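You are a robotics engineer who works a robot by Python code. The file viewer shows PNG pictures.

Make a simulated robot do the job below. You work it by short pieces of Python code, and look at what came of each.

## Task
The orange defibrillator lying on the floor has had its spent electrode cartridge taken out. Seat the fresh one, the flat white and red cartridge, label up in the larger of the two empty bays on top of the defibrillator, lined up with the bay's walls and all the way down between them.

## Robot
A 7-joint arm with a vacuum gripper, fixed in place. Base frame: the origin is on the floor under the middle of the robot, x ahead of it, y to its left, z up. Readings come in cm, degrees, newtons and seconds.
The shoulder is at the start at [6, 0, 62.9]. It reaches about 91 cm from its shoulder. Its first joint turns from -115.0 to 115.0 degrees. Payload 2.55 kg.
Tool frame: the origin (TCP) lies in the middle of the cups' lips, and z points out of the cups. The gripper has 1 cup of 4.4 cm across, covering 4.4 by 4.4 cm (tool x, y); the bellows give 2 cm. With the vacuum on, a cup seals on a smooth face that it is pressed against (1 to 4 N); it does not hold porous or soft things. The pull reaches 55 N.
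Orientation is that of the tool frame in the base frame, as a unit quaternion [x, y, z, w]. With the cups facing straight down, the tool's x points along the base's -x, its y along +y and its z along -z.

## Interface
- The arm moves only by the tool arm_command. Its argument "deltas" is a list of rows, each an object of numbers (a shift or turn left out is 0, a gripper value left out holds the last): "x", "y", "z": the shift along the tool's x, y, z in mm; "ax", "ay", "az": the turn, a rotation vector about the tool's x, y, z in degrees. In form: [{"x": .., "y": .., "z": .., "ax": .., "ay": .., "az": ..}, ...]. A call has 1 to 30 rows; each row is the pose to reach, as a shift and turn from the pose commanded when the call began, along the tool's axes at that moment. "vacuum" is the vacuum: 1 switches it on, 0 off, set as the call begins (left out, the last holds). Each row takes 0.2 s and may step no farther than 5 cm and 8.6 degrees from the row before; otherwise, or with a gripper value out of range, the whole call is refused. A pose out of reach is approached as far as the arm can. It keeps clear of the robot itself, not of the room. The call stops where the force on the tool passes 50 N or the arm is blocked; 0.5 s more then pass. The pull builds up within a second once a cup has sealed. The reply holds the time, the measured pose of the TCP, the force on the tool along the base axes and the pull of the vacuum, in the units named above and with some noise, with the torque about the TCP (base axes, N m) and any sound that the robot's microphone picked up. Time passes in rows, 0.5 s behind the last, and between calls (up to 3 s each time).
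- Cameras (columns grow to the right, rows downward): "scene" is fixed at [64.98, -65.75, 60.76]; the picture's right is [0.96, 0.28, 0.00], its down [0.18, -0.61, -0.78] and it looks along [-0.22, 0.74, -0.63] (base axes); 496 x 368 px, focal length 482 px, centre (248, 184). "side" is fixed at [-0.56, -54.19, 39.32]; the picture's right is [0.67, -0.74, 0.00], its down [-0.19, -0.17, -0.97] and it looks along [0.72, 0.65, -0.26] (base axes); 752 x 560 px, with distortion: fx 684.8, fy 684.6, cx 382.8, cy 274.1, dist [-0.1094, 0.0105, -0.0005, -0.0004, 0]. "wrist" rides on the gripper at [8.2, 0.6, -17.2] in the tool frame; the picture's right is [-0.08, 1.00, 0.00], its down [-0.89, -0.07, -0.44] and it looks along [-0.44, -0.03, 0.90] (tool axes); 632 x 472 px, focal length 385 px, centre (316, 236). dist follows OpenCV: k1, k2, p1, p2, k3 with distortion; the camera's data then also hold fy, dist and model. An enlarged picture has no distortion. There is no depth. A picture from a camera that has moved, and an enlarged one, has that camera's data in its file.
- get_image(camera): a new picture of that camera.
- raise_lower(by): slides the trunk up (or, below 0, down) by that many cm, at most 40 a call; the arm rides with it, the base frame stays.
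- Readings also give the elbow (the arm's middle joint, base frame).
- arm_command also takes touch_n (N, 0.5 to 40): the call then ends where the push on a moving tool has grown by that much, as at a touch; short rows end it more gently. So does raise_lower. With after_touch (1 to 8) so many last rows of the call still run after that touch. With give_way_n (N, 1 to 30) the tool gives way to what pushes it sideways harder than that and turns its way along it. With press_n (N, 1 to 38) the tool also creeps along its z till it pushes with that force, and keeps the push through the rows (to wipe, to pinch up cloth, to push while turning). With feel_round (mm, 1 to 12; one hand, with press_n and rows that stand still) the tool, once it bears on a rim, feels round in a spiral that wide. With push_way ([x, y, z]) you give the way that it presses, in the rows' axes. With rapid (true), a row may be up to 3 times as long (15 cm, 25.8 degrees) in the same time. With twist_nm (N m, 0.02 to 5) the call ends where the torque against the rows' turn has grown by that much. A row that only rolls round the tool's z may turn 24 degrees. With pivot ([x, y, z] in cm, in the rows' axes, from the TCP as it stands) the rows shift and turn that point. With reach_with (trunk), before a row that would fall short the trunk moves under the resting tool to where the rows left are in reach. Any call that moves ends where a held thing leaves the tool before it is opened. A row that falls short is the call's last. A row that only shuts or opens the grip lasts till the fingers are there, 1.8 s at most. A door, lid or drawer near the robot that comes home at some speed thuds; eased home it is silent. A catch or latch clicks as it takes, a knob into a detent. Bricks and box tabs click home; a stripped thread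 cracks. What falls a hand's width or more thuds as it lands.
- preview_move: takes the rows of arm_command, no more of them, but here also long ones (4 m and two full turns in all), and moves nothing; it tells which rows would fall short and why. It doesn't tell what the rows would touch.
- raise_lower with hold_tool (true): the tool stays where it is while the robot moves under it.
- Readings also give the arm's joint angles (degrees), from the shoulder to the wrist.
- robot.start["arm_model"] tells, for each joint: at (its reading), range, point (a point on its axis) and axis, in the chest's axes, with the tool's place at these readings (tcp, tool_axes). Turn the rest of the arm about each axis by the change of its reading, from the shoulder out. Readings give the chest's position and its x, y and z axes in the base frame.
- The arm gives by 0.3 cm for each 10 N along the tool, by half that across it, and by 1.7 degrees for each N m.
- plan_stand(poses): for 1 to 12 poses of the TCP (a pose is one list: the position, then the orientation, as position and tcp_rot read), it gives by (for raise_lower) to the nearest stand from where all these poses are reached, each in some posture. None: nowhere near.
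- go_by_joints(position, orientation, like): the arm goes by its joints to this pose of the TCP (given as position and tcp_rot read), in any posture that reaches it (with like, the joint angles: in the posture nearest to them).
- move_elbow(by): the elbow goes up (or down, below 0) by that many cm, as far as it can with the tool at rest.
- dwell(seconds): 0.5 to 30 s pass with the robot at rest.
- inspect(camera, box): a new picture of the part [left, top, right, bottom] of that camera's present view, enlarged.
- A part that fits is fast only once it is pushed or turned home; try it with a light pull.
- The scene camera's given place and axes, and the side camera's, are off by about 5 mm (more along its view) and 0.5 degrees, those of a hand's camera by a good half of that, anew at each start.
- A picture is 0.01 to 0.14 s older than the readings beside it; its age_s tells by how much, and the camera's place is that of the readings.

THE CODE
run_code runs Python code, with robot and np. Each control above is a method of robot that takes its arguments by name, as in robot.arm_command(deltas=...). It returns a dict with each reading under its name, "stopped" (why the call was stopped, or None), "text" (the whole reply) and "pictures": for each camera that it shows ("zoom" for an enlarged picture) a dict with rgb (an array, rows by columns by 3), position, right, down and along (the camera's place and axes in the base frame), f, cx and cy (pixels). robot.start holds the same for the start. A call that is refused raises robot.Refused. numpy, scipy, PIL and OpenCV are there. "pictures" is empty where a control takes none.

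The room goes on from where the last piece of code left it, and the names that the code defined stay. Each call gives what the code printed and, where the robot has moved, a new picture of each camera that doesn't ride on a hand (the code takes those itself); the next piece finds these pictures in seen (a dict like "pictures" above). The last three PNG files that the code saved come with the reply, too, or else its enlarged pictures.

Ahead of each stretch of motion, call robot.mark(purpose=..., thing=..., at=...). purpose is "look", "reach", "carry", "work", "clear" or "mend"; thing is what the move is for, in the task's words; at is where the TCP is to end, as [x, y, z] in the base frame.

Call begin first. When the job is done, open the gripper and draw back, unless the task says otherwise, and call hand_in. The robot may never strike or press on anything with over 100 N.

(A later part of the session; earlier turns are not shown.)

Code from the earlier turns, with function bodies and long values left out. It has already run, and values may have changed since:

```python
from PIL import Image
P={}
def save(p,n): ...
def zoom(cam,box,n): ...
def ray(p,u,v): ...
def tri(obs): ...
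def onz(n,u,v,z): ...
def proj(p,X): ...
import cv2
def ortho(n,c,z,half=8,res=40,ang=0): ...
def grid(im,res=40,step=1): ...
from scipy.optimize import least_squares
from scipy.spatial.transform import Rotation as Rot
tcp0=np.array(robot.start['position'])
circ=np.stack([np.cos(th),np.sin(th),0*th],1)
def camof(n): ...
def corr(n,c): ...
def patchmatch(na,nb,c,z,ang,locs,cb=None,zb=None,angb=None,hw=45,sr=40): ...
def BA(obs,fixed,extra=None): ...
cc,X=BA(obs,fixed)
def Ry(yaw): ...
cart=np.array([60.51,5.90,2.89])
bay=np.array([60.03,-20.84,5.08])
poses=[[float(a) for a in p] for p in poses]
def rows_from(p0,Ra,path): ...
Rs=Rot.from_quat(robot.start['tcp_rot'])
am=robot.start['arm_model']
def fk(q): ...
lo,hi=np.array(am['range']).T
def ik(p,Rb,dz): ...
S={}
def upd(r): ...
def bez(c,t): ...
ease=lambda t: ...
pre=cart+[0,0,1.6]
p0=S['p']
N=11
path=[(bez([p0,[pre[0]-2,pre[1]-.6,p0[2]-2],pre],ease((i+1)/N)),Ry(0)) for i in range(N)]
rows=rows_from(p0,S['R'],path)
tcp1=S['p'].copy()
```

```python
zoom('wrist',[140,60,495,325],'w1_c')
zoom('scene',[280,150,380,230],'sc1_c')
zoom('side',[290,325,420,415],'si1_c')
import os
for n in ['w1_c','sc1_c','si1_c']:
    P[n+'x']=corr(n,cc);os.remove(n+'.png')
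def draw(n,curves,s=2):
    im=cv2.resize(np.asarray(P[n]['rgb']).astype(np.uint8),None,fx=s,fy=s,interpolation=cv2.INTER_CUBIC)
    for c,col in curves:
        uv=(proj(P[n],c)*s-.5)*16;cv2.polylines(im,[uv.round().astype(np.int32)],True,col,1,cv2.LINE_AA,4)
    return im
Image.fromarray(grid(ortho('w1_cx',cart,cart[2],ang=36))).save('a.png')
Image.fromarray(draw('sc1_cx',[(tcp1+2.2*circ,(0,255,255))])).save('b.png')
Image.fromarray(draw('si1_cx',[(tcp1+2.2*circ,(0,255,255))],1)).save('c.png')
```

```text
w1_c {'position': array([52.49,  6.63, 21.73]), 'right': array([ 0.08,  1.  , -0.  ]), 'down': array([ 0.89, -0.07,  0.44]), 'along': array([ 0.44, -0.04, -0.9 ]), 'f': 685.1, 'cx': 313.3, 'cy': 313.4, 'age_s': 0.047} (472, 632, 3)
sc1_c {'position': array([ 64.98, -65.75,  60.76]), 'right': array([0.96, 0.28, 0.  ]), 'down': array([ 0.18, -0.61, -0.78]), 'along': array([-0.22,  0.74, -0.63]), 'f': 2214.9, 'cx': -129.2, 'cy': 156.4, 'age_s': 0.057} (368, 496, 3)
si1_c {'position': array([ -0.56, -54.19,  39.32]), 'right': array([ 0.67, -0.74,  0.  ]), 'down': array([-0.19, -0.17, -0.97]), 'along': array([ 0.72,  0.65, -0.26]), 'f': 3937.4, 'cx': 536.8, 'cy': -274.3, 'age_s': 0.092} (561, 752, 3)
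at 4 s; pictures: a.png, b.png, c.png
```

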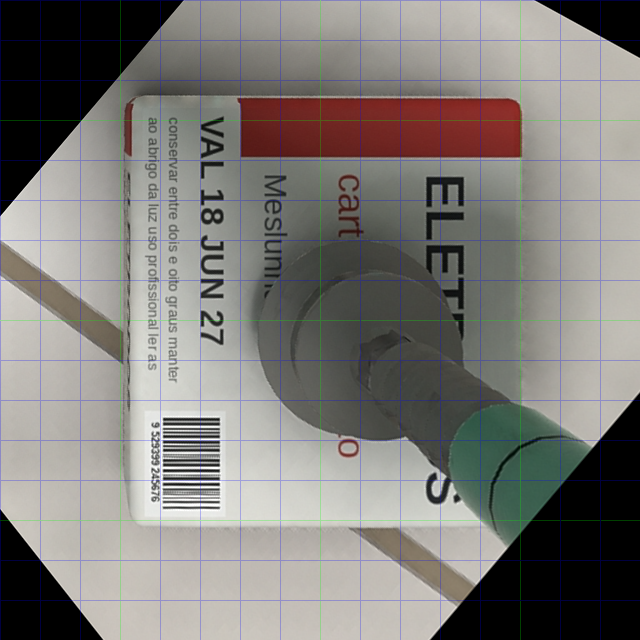

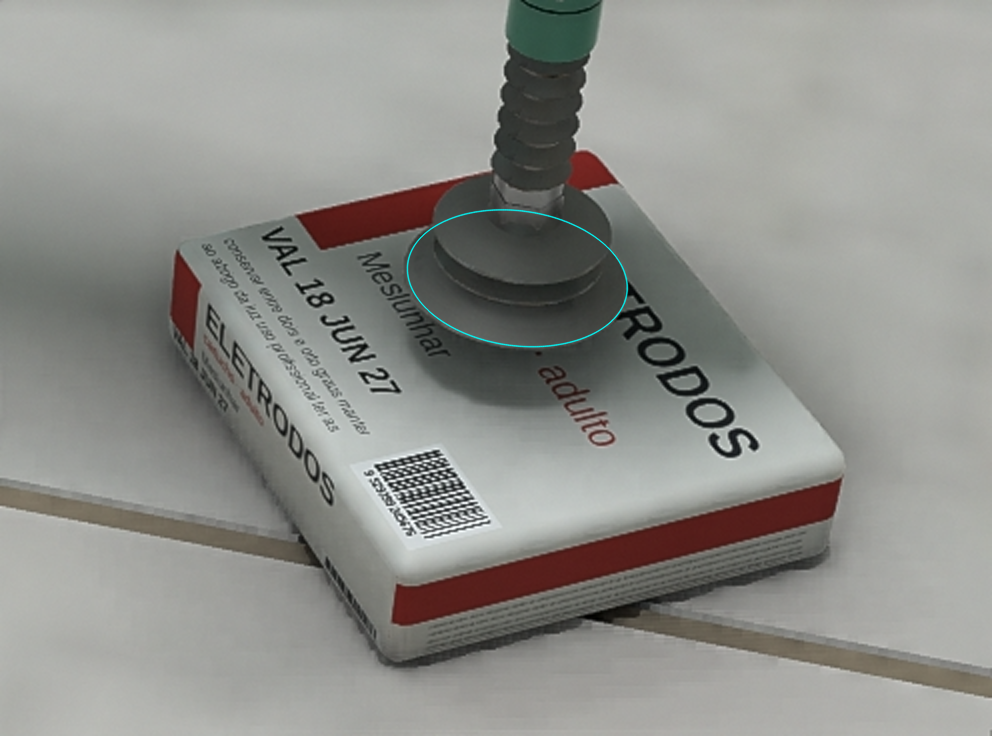

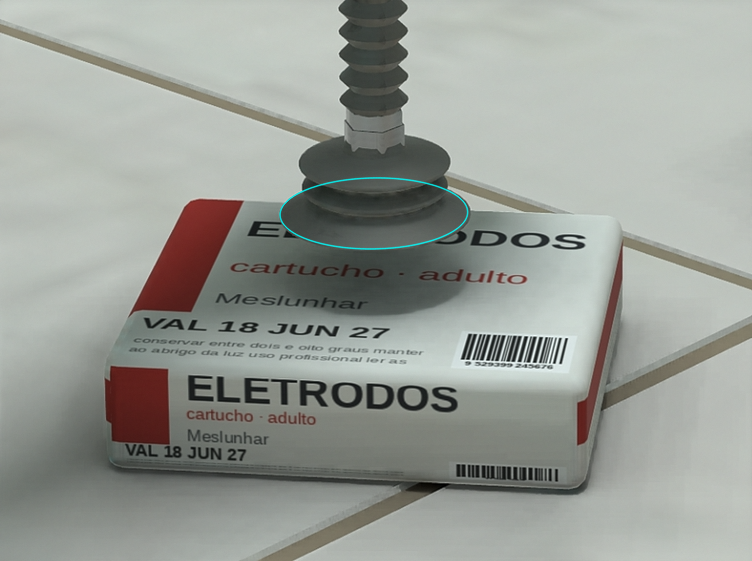

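```python
p0=S['p'].copy()
rows=[dict(z=z) for z in (5,10,13,15,17,19,21,23)]
r=upd(robot.arm_command(deltas=rows,vacuum=1,touch_n=3.5))
```

```text
time_s: 6.4
position: [60.38, 5.84, 2.82]
tcp_rot: [0.0, 1.0, 0.0, 0.001]
ft_force: [0.4, -0.4, -0.2]
ft_torque: [0.0, 0.07, 0.03]
pull: 54.8
joint angles: [-6.1, 79.1, 17.7, 40.1, 0.1, 43.1, 6.0]
elbow: [36.68, 3.5, 50.74]
joints allow a turn about the tool's z of: [160.0, -170.0]
trunk travel left (down, up): [-8.3, 90.7]
chest position: [-0.12, 0.05, 53.1]
chest axes: [[1.0, 0.0, 0.0027], [0.0, 1.0, -0.0009], [-0.0027, 0.0009, 1.0]]
stopped in row 8: the force on the tool changed by as much as was asked; the commanded pose now lies on the row's line, as far along as the tool got
at 6 s; pictures: scene, side
```

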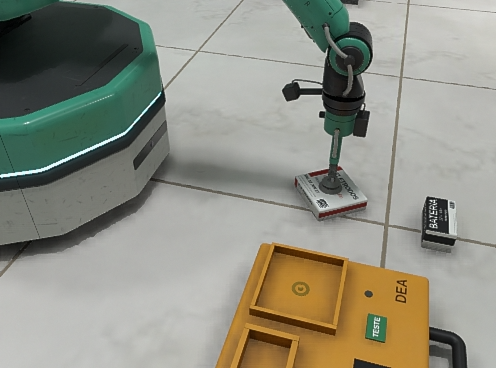

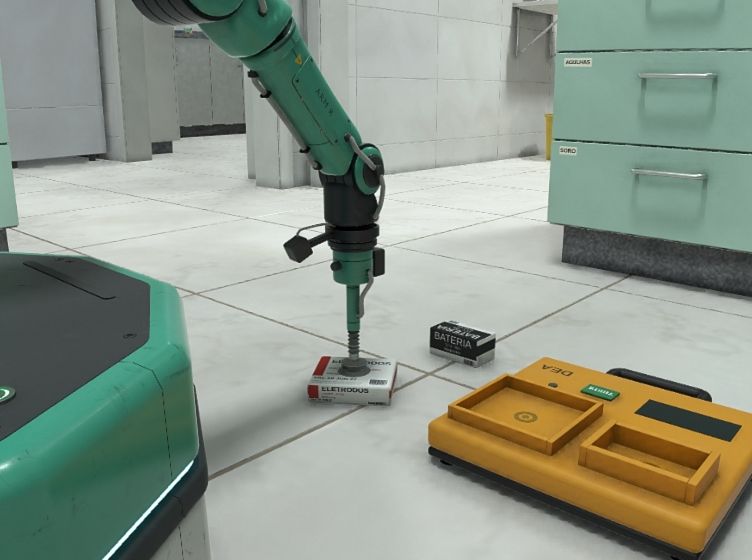

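```python
tcp2=S['p'].copy();R2=S['R']
zoom('wrist',[140,60,495,325],'w2_c');os.remove('w2_c.png')
off=Rot.from_euler('z',-36,degrees=True).apply([cart[0]-tcp2[0],cart[1]-tcp2[1],0])
hov=np.array([bay[0]-off[0],bay[1]-off[1],10.7])
p0=S['p'].copy();N=16
path=[]
for i in range(N):
    t=ease((i+1)/N)
    p=bez([p0,p0+[0,0,8],p0+[0,-2,14],hov+[0,1,6],hov+[0,0,3],hov],t)
    path.append((p,Ry(-35.9*ease(np.clip((t-.08)/.87,0,1)))))
rows=rows_from(p0,S['R'],path)
print(np.array([p for p,_ in path]),np.diff([r_['az'] for r_ in rows]),np.linalg.norm(np.diff([p for p,_ in path],axis=0),axis=1))
robot.mark(purpose='carry',thing='fresh electrode cartridge',at=[float(hov[0]),float(hov[1]),8.0])
r=upd(robot.arm_command(deltas=rows))
tcp3=S['p'].copy()
zoom('wrist',[130,70,505,350],'w3')
zoom('scene',[230,215,385,335],'sc3')
zoom('side',[440,335,625,475],'si3')
```

```text
w2_c {'position': array([52.07,  6.57, 19.95]), 'right': array([ 0.08,  1.  , -0.  ]), 'down': array([ 0.89, -0.07,  0.45]), 'along': array([ 0.45, -0.04, -0.89]), 'f': 685.1, 'cx': 313.3, 'cy': 313.4, 'age_s': 0.028} (472, 632, 3)
[[ 60.38   5.84   3.27]
 [ 60.38   5.79   4.5 ]
 [ 60.38   5.54   6.31]
 [ 60.37   4.78   8.45]
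 [ 60.34   3.15  10.61]
 [ 60.29   0.41  12.51]
 [ 60.22  -3.39  13.93]
 [ 60.13  -7.8   14.73]
 [ 60.05 -12.17  14.9 ]
 [ 59.98 -15.85  14.54]
 [ 59.93 -18.44  13.82]
 [ 59.9  -19.93  12.93]
 [ 59.89 -20.58  12.06]
 [ 59.89 -20.78  11.34]
 [ 59.89 -20.81  10.87]
 [ 59.89 -20.81  10.7 ]] [0.   0.02 0.76 2.12 3.61 4.88 5.63 5.72 5.12 3.98 2.58 1.23 0.25 0.
 0.  ] [1.23 1.83 2.26 2.71 3.34 4.05 4.48 4.37 3.7  2.69 1.73 1.09 0.75 0.47
 0.17]
time_s: 9.8
position: [60.01, -20.91, 10.66]
tcp_rot: [0.306, 0.952, 0.0, 0.0]
ft_force: [0.5, 0.7, -0.6]
ft_torque: [-0.01, 0.01, 0.01]
pull: 54.3
joint angles: [21.1, 74.4, 13.8, 39.4, 0.0, 52.7, 14.5]
elbow: [34.69, -11.05, 54.28]
joints allow a turn about the tool's z of: [150.0, -180.0]
trunk travel left (down, up): [-8.3, 90.7]
chest position: [-0.11, 0.09, 53.1]
chest axes: [[1.0, 0.0, 0.0025], [0.0, 1.0, -0.0016], [-0.0025, 0.0016, 1.0]]
w3 {'position': array([ 53.99, -15.57,  27.74]), 'right': array([ 0.64,  0.76, -0.  ]), 'down': array([ 0.69, -0.58,  0.44]), 'along': array([ 0.34, -0.29, -0.9 ]), 'f': 648.6, 'cx': 313.5, 'cy': 279.8, 'age_s': 0.048} (472, 632, 3)
sc3 {'position': array([ 64.98, -65.75,  60.76]), 'right': array([0.96, 0.28, 0.  ]), 'down': array([ 0.18, -0.61, -0.78]), 'along': array([-0.22,  0.74, -0.63]), 'f': 1476.6, 'cx': 65.5, 'cy': -95.1, 'age_s': 0.092} (368, 496, 3)
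si3 {'position': array([ -0.56, -54.19,  39.32]), 'right': array([ 0.67, -0.74,  0.  ]), 'down': array([-0.19, -0.17, -0.97]), 'along': array([ 0.72,  0.65, -0.26]), 'f': 2647.8, 'cx': -214.8, 'cy': -235.9, 'age_s': 0.06} (561, 752, 3)
at 10 s; pictures: scene, side, w3.png, sc3.png, si3.png
```

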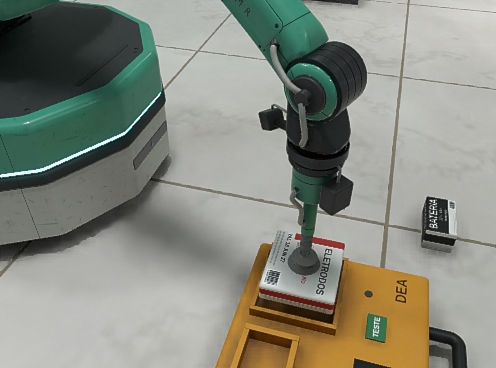

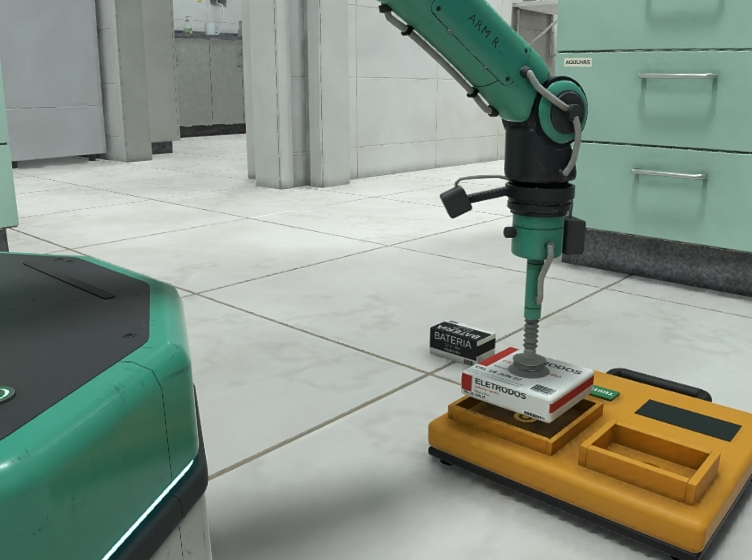

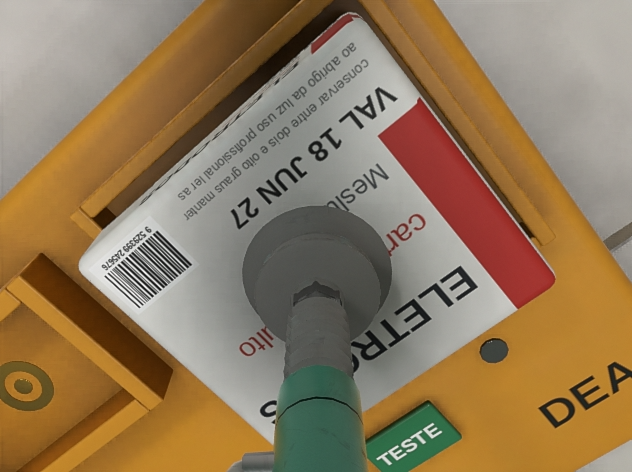

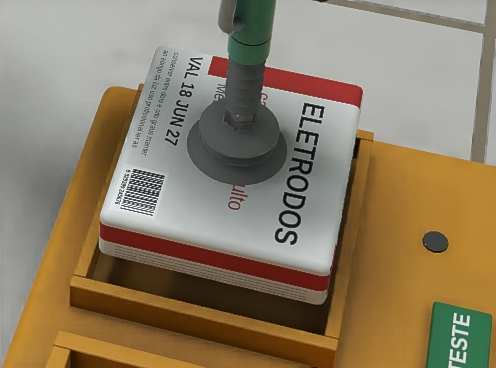

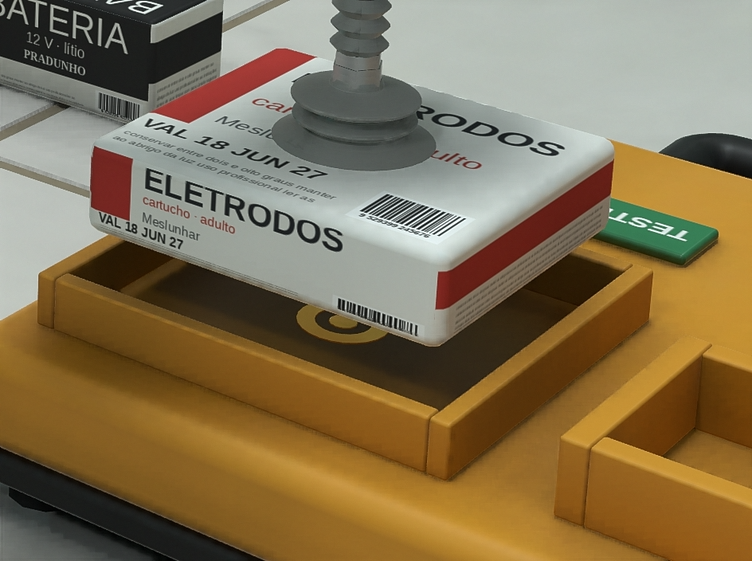

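```python
for n in ['w3','sc3','si3','sc_b','si_b','w_b']:P[n+'x']=corr(n,cc)
c3=np.array([bay[0],bay[1],10.66])
locs=[(205,170),(190,460),(450,190),(180,300),(450,480)]
res={}
for a,b in [('sc_cx','sc3x'),('si_cx','si3x'),('sc_cx','w3x')]:
    res[b]=patchmatch(a,b,cart,cart[2],36,locs,cb=c3,zb=c3[2],angb=0,hw=36,sr=30)
for i,(u,v) in enumerate(locs):
    L=np.array([(u-320)/40,-(v-320)/40,0])
    print(i,[round(res[b][i][2],2) for b in res],[onz(*res[b][i][1],10.66)-L for b in res])
    o=[res[b][i][1] for b in res if res[b][i][2]>.8]
    if len(o)>1:
        x,e=tri(o);print('   ',x-L,e)
def rect(c,a,b,z,ang=0):
    return np.array([c[0],c[1],z])+Rot.from_euler('z',ang,degrees=True).apply(np.array([[-a,-b,0],[a,-b,0],[a,b,0],[-a,b,0]])/2)
Image.fromarray(grid(ortho('w3x',bay,6.6))).save('a.png')
Image.fromarray(grid(ortho('w3x',bay,10.66))).save('b.png')
Image.fromarray(np.hstack([grid(ortho('sc_bx',bay,6.6)),grid(ortho('si_bx',bay,6.6))])).save('c.png')
```

```text
0 [0.95, 0.96, 0.95] [array([ 60.11, -20.83,  10.66]), array([ 60.08, -20.83,  10.66]), array([ 60.37, -20.8 ,  10.66])]
    [ 60.22 -20.79  10.64] [0.12, 0.05, 0.15]
1 [0.81, 0.97, 0.87] [array([ 60.16, -20.84,  10.66]), array([ 60.11, -20.83,  10.66]), array([ 60.42, -20.75,  10.66])]
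    [ 60.28 -20.77  10.61] [0.12, 0.04, 0.15]
2 [0.98, 0.52, 0.98] [array([ 60.11, -20.82,  10.66]), array([ 60.07, -20.8 ,  10.66]), array([ 60.32, -20.77,  10.66])]
    [ 60.19 -20.8   10.72] [0.1, 0.1]
3 [0.96, 0.98, 0.94] [array([ 60.13, -20.84,  10.66]), array([ 60.09, -20.83,  10.66]), array([ 60.39, -20.77,  10.66])]
    [ 60.24 -20.78  10.62] [0.12, 0.04, 0.15]
4 [0.96, 0.97, 0.29] [array([ 60.15, -20.82,  10.66]), array([ 60.06, -20.81,  10.66]), array([ 60.37, -20.7 ,  10.66])]
    [ 60.15 -20.78  10.62] [0.01, 0.01]
at 10 s; pictures: a.png, b.png, c.png
```

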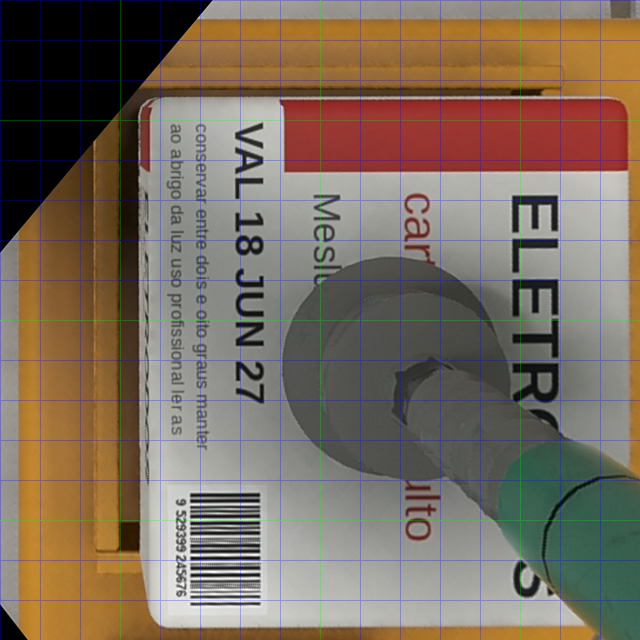

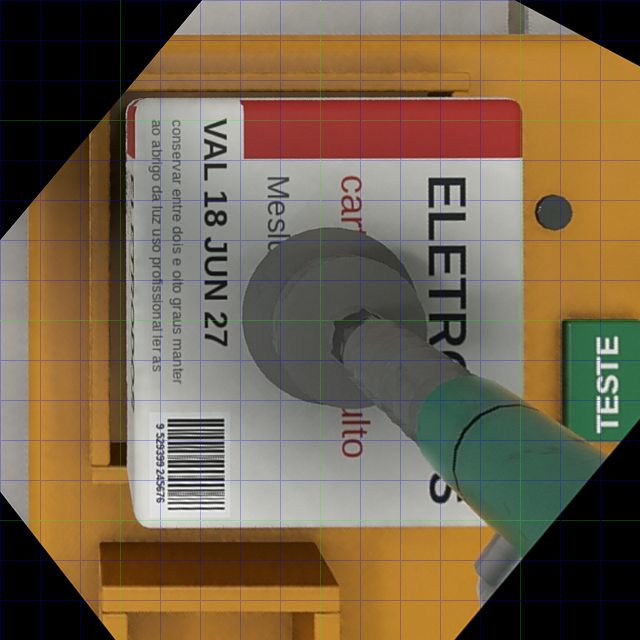

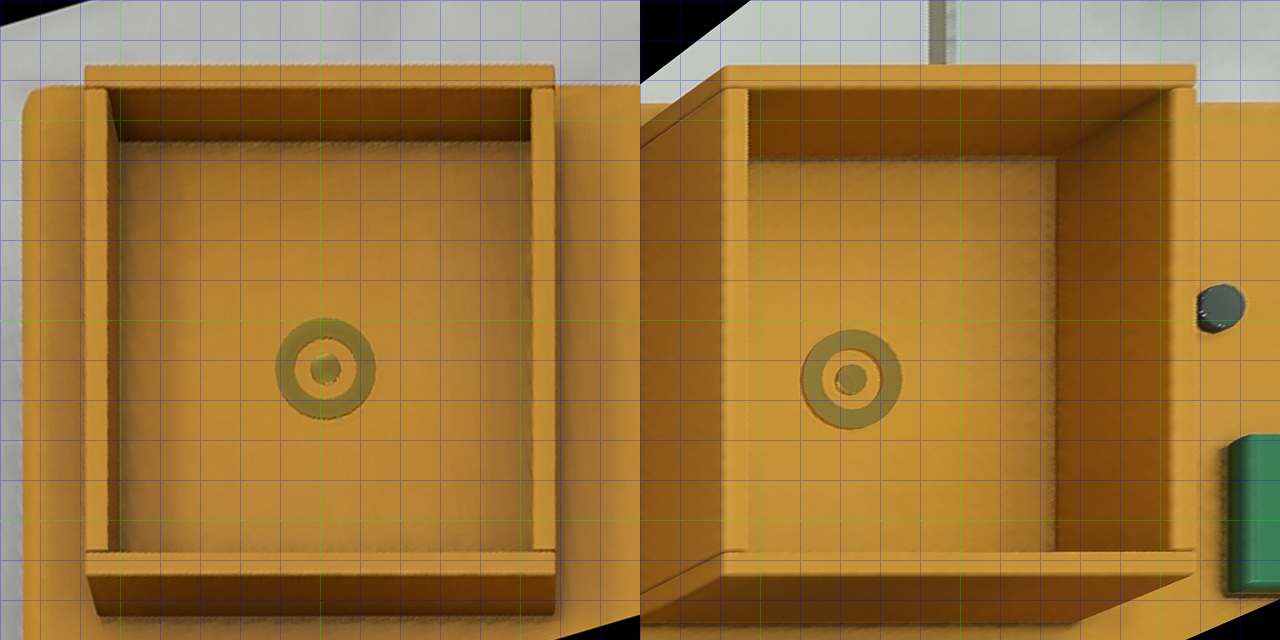

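```python
p0=S['p'].copy();Rt=Rot.from_euler('z',-.25,degrees=True)*S['R']
path=[(p0+[-.08*min(1,d/.9),-.02*min(1,d/.9),-d],Rt) for d in (.5,.95,1.35,1.75,2.1,2.4,2.6,2.8,2.95,3.1,3.25,3.4,3.55)]
robot.mark(purpose='carry',thing='fresh electrode cartridge',at=[float(p0[0]-.08),float(p0[1]-.02),7.9])
r=upd(robot.arm_command(deltas=rows_from(p0,S['R'],path),touch_n=8))
zoom('wrist',[130,60,505,340],'w4')
zoom('scene',[230,215,385,335],'sc4')
zoom('side',[440,335,625,475],'si4')
```

```text
time_s: 12.8
position: [60.07, -20.79, 7.75]
tcp_rot: [0.31, 0.951, 0.0, 0.001]
ft_force: [0.2, 0.0, 1.5]
ft_torque: [0.03, -0.04, 0.0]
pull: 55.0
joint angles: [21.1, 79.5, 12.6, 36.2, 0.0, 51.8, 15.1]
elbow: [35.14, -11.25, 51.77]
joints allow a turn about the tool's z of: [150.0, -180.0]
trunk travel left (down, up): [-8.3, 90.7]
chest position: [-0.12, 0.09, 53.09]
chest axes: [[1.0, -0.0001, 0.0027], [0.0001, 1.0, -0.0017], [-0.0027, 0.0017, 1.0]]
stopped in row 12: the force on the tool changed by as much as was asked; the commanded pose now lies on the row's line, as far along as the tool got
w4 {'position': array([ 53.9 , -15.43,  24.91]), 'right': array([0.65, 0.76, 0.  ]), 'down': array([ 0.68, -0.58,  0.45]), 'along': array([ 0.34, -0.29, -0.89]), 'f': 648.6, 'cx': 313.5, 'cy': 296.7, 'age_s': 0.02} (472, 632, 3)
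sc4 {'position': array([ 64.98, -65.75,  60.76]), 'right': array([0.96, 0.28, 0.  ]), 'down': array([ 0.18, -0.61, -0.78]), 'along': array([-0.22,  0.74, -0.63]), 'f': 1476.6, 'cx': 65.5, 'cy': -95.1, 'age_s': 0.064} (368, 496, 3)
si4 {'position': array([ -0.56, -54.19,  39.32]), 'right': array([ 0.67, -0.74,  0.  ]), 'down': array([-0.19, -0.17, -0.97]), 'along': array([ 0.72,  0.65, -0.26]), 'f': 2647.8, 'cx': -214.8, 'cy': -235.9, 'age_s': 0.099} (561, 752, 3)
at 13 s; pictures: scene, side, w4.png, sc4.png, si4.png
```

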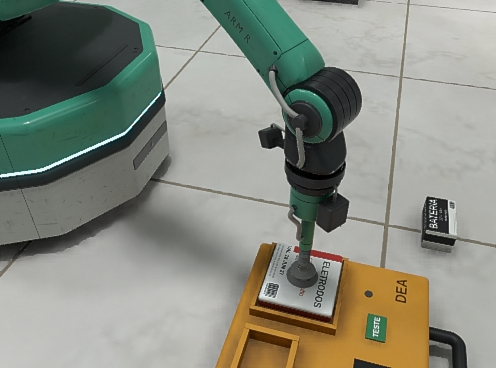

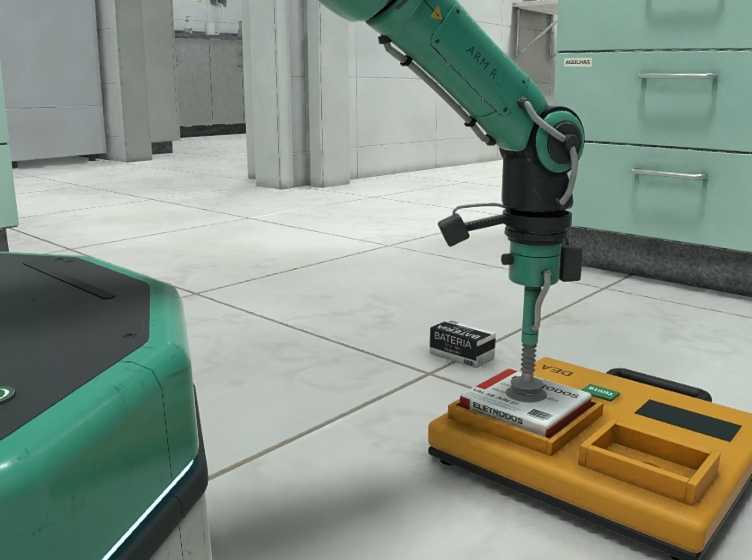

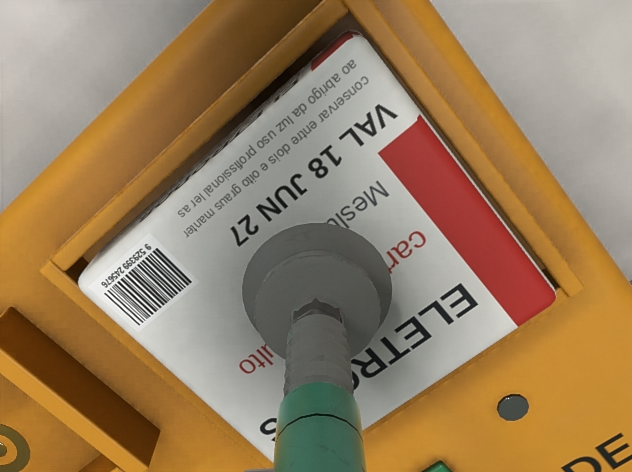

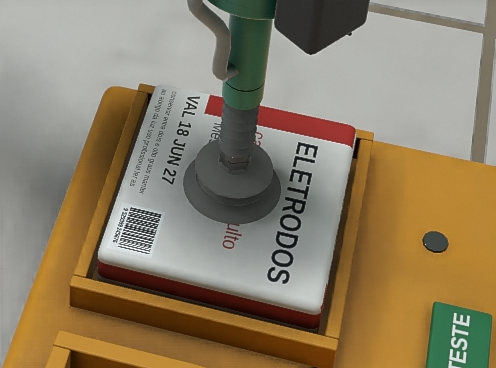

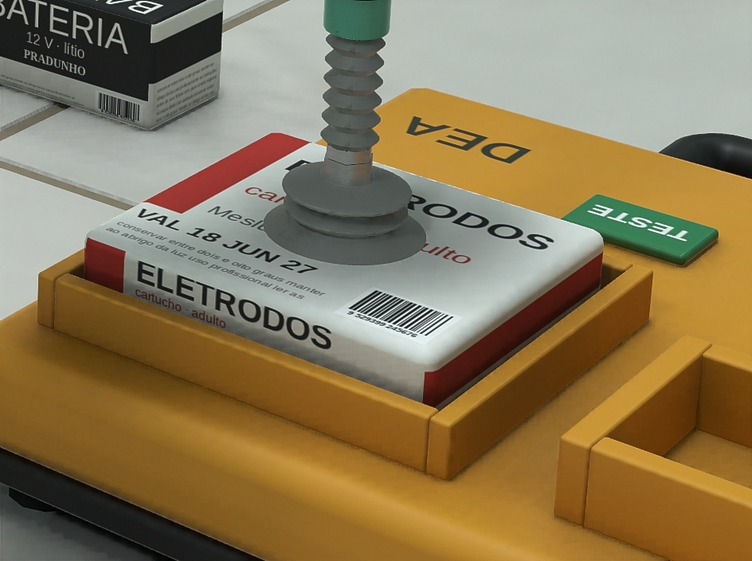

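```python
def check(a,b):
    for n in [a,b]:P[n+'x']=corr(n,cc)
    c4=np.array([bay[0],bay[1],7.85]);L2=[(205,170),(190,460),(180,300),(450,480),(450,190)]
    ra=patchmatch('sc_cx',a+'x',cart,cart[2],36,L2,cb=c4,zb=c4[2],angb=0,hw=36,sr=30)
    rb=patchmatch('si_cx',b+'x',cart,cart[2],36,L2,cb=c4,zb=c4[2],angb=0,hw=36,sr=30)
    for (u,v),m,n in zip(L2,ra,rb):
        x,e=tri([m[1],n[1]]);print((u,v),round(m[2],2),round(n[2],2),x-[(u-320)/40,-(v-320)/40,cart[2]],e)
check('sc4','si4')
print('wall foot',tri([('sc_bx',71,279),('si_bx',474,432)]),tri([('sc_bx',371,353),('si_bx',691,262)]))
print('ring',tri([('sc_bx',250.5,188.5),('si_bx',362.5,262.5)]))
```

```text
(205, 170) 0.94 0.96 [ 60.11 -20.7    4.96] [0.01, 0.01]
(190, 460) 0.82 0.96 [ 60.09 -20.7    4.96] [0.0, 0.0]
(180, 300) 0.95 0.98 [ 60.1  -20.7    4.96] [0.01, 0.01]
(450, 480) 0.96 0.96 [ 60.08 -20.72   4.96] [0.01, 0.01]
(450, 190) 0.97 0.62 [ 60.1  -20.71   4.96] [0.02, 0.02]
wall foot (array([ 54.2 , -27.21,   5.09]), [0.02, 0.02]) (array([ 65.93, -27.18,   5.04]), [0.05, 0.05])
ring (array([ 60.03, -20.84,   5.05]), [0.0, 0.0])
at 13 s; pictures: none, as the robot has not moved
```

```python
p0=S['p'].copy();end=p0+[-5,2,15];N=8
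robot.mark(purpose='clear',thing='fresh electrode cartridge',at=[float(a) for a in end])
r=upd(robot.arm_command(deltas=[dict(z=0)],vacuum=0))
if r['pull']>2: r=upd(robot.dwell(seconds=.5))
if r['pull']<=2:
    path=[(bez([p0,p0+[0,0,5],p0+[0,0,10],end],ease((i+1)/N)),S['R']) for i in range(N)]
    r=upd(robot.arm_command(deltas=rows_from(p0,S['R'],path)))
    save(robot.get_image(camera='wrist')['pictures']['wrist'],'w5')
    zoom('scene',[230,215,385,335],'sc5')
    zoom('side',[440,335,625,475],'si5')
    check('sc5','si5')
```

```text
time_s: 13.4
position: [59.82, -20.82, 7.62]
tcp_rot: [0.31, 0.951, 0.0, 0.0]
ft_force: [-0.8, -0.1, 0.2]
mean force: [-0.01, -0.26, 0.54]
ft_torque: [0.03, 0.01, 0.02]
pull: 0.1
joint angles: [21.1, 78.5, 13.3, 37.2, -0.1, 51.0, 15.0]
elbow: [34.85, -10.87, 52.23]
joints allow a turn about the tool's z of: [150.0, -180.0]
trunk travel left (down, up): [-8.3, 90.7]
chest position: [0.12, -0.01, 52.97]
chest axes: [[1.0, 0.0, -0.0016], [0.0, 1.0, -0.0002], [0.0016, 0.0002, 1.0]]
time_s: 16.1
position: [54.94, -18.63, 22.85]
tcp_rot: [0.31, 0.951, 0.0, 0.0]
ft_force: [0.1, -0.8, 0.2]
ft_torque: [-0.01, 0.0, 0.02]
pull: 0.0
joint angles: [21.0, 41.6, 23.5, 65.9, -0.1, 49.0, 15.2]
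elbow: [30.25, -9.46, 68.2]
joints allow a turn about the tool's z of: [150.0, -180.0]
trunk travel left (down, up): [-8.3, 90.7]
chest position: [0.1, -0.01, 52.97]
chest axes: [[1.0, 0.0, -0.0013], [0.0, 1.0, -0.0003], [0.0013, 0.0003, 1.0]]
sc5 {'position': array([ 64.98, -65.75,  60.76]), 'right': array([0.96, 0.28, 0.  ]), 'down': array([ 0.18, -0.61, -0.78]), 'along': array([-0.22,  0.74, -0.63]), 'f': 1476.6, 'cx': 65.5, 'cy': -95.1, 'age_s': 0.041} (368, 496, 3)
si5 {'position': array([ -0.56, -54.19,  39.32]), 'right': array([ 0.67, -0.74,  0.  ]), 'down': array([-0.19, -0.17, -0.97]), 'along': array([ 0.72,  0.65, -0.26]), 'f': 2647.8, 'cx': -214.8, 'cy': -235.9, 'age_s': 0.076} (561, 752, 3)
(205, 170) 0.97 0.98 [ 60.   -20.71   4.97] [0.01, 0.01]
(190, 460) 0.84 0.97 [ 59.99 -20.7    4.95] [0.0, 0.0]
(180, 300) 0.97 0.98 [ 59.98 -20.71   4.96] [0.01, 0.01]
(450, 480) 0.99 0.99 [ 59.97 -20.72   4.96] [0.01, 0.01]
(450, 190) 0.99 1.0 [ 59.99 -20.73   4.96] [0.01, 0.01]
at 16 s; pictures: scene, side, w5.png, sc5.png, si5.png
```

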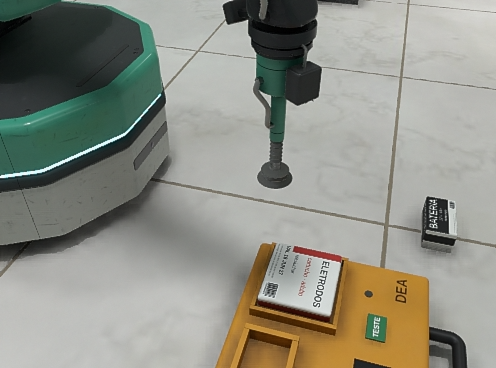

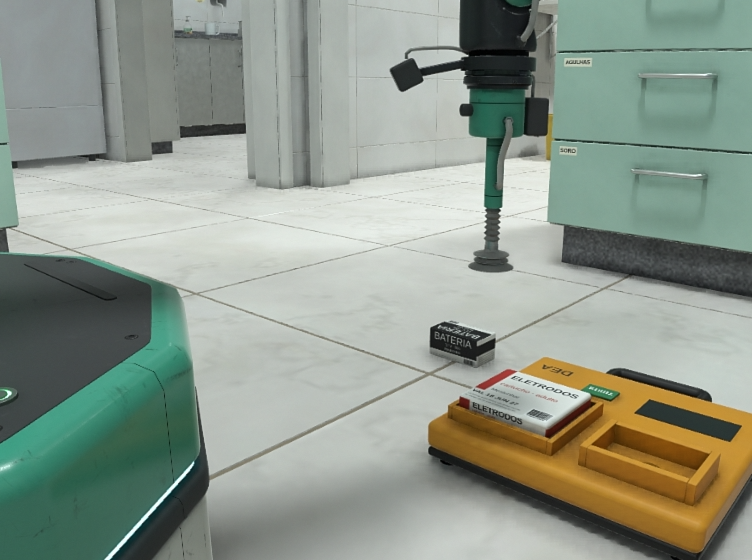

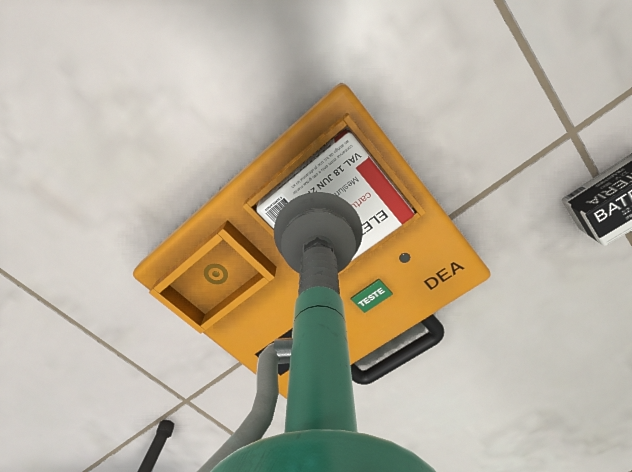

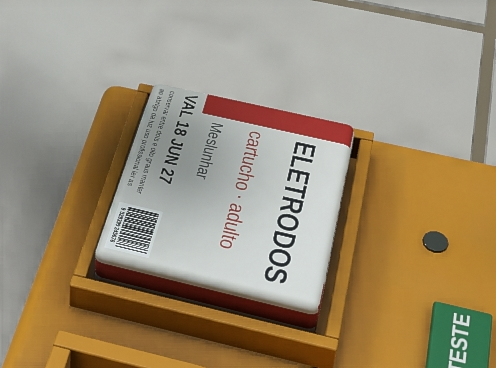

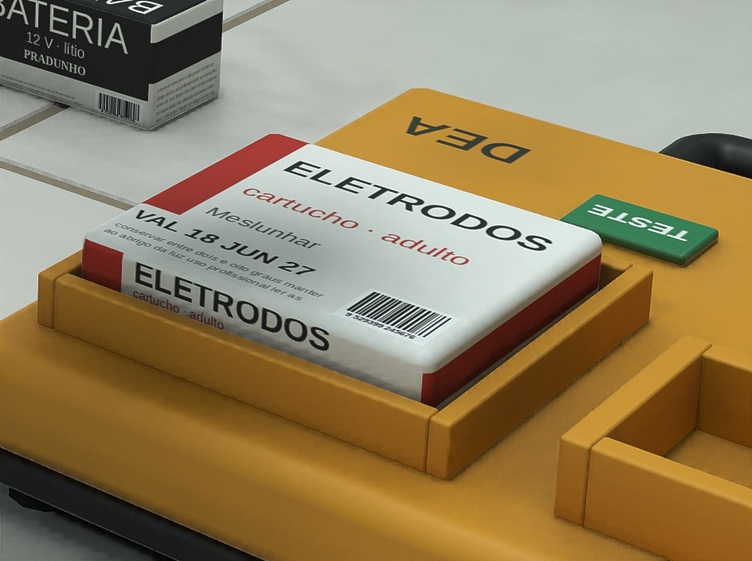

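Request:
hand_in()

```text
Handed in.
```

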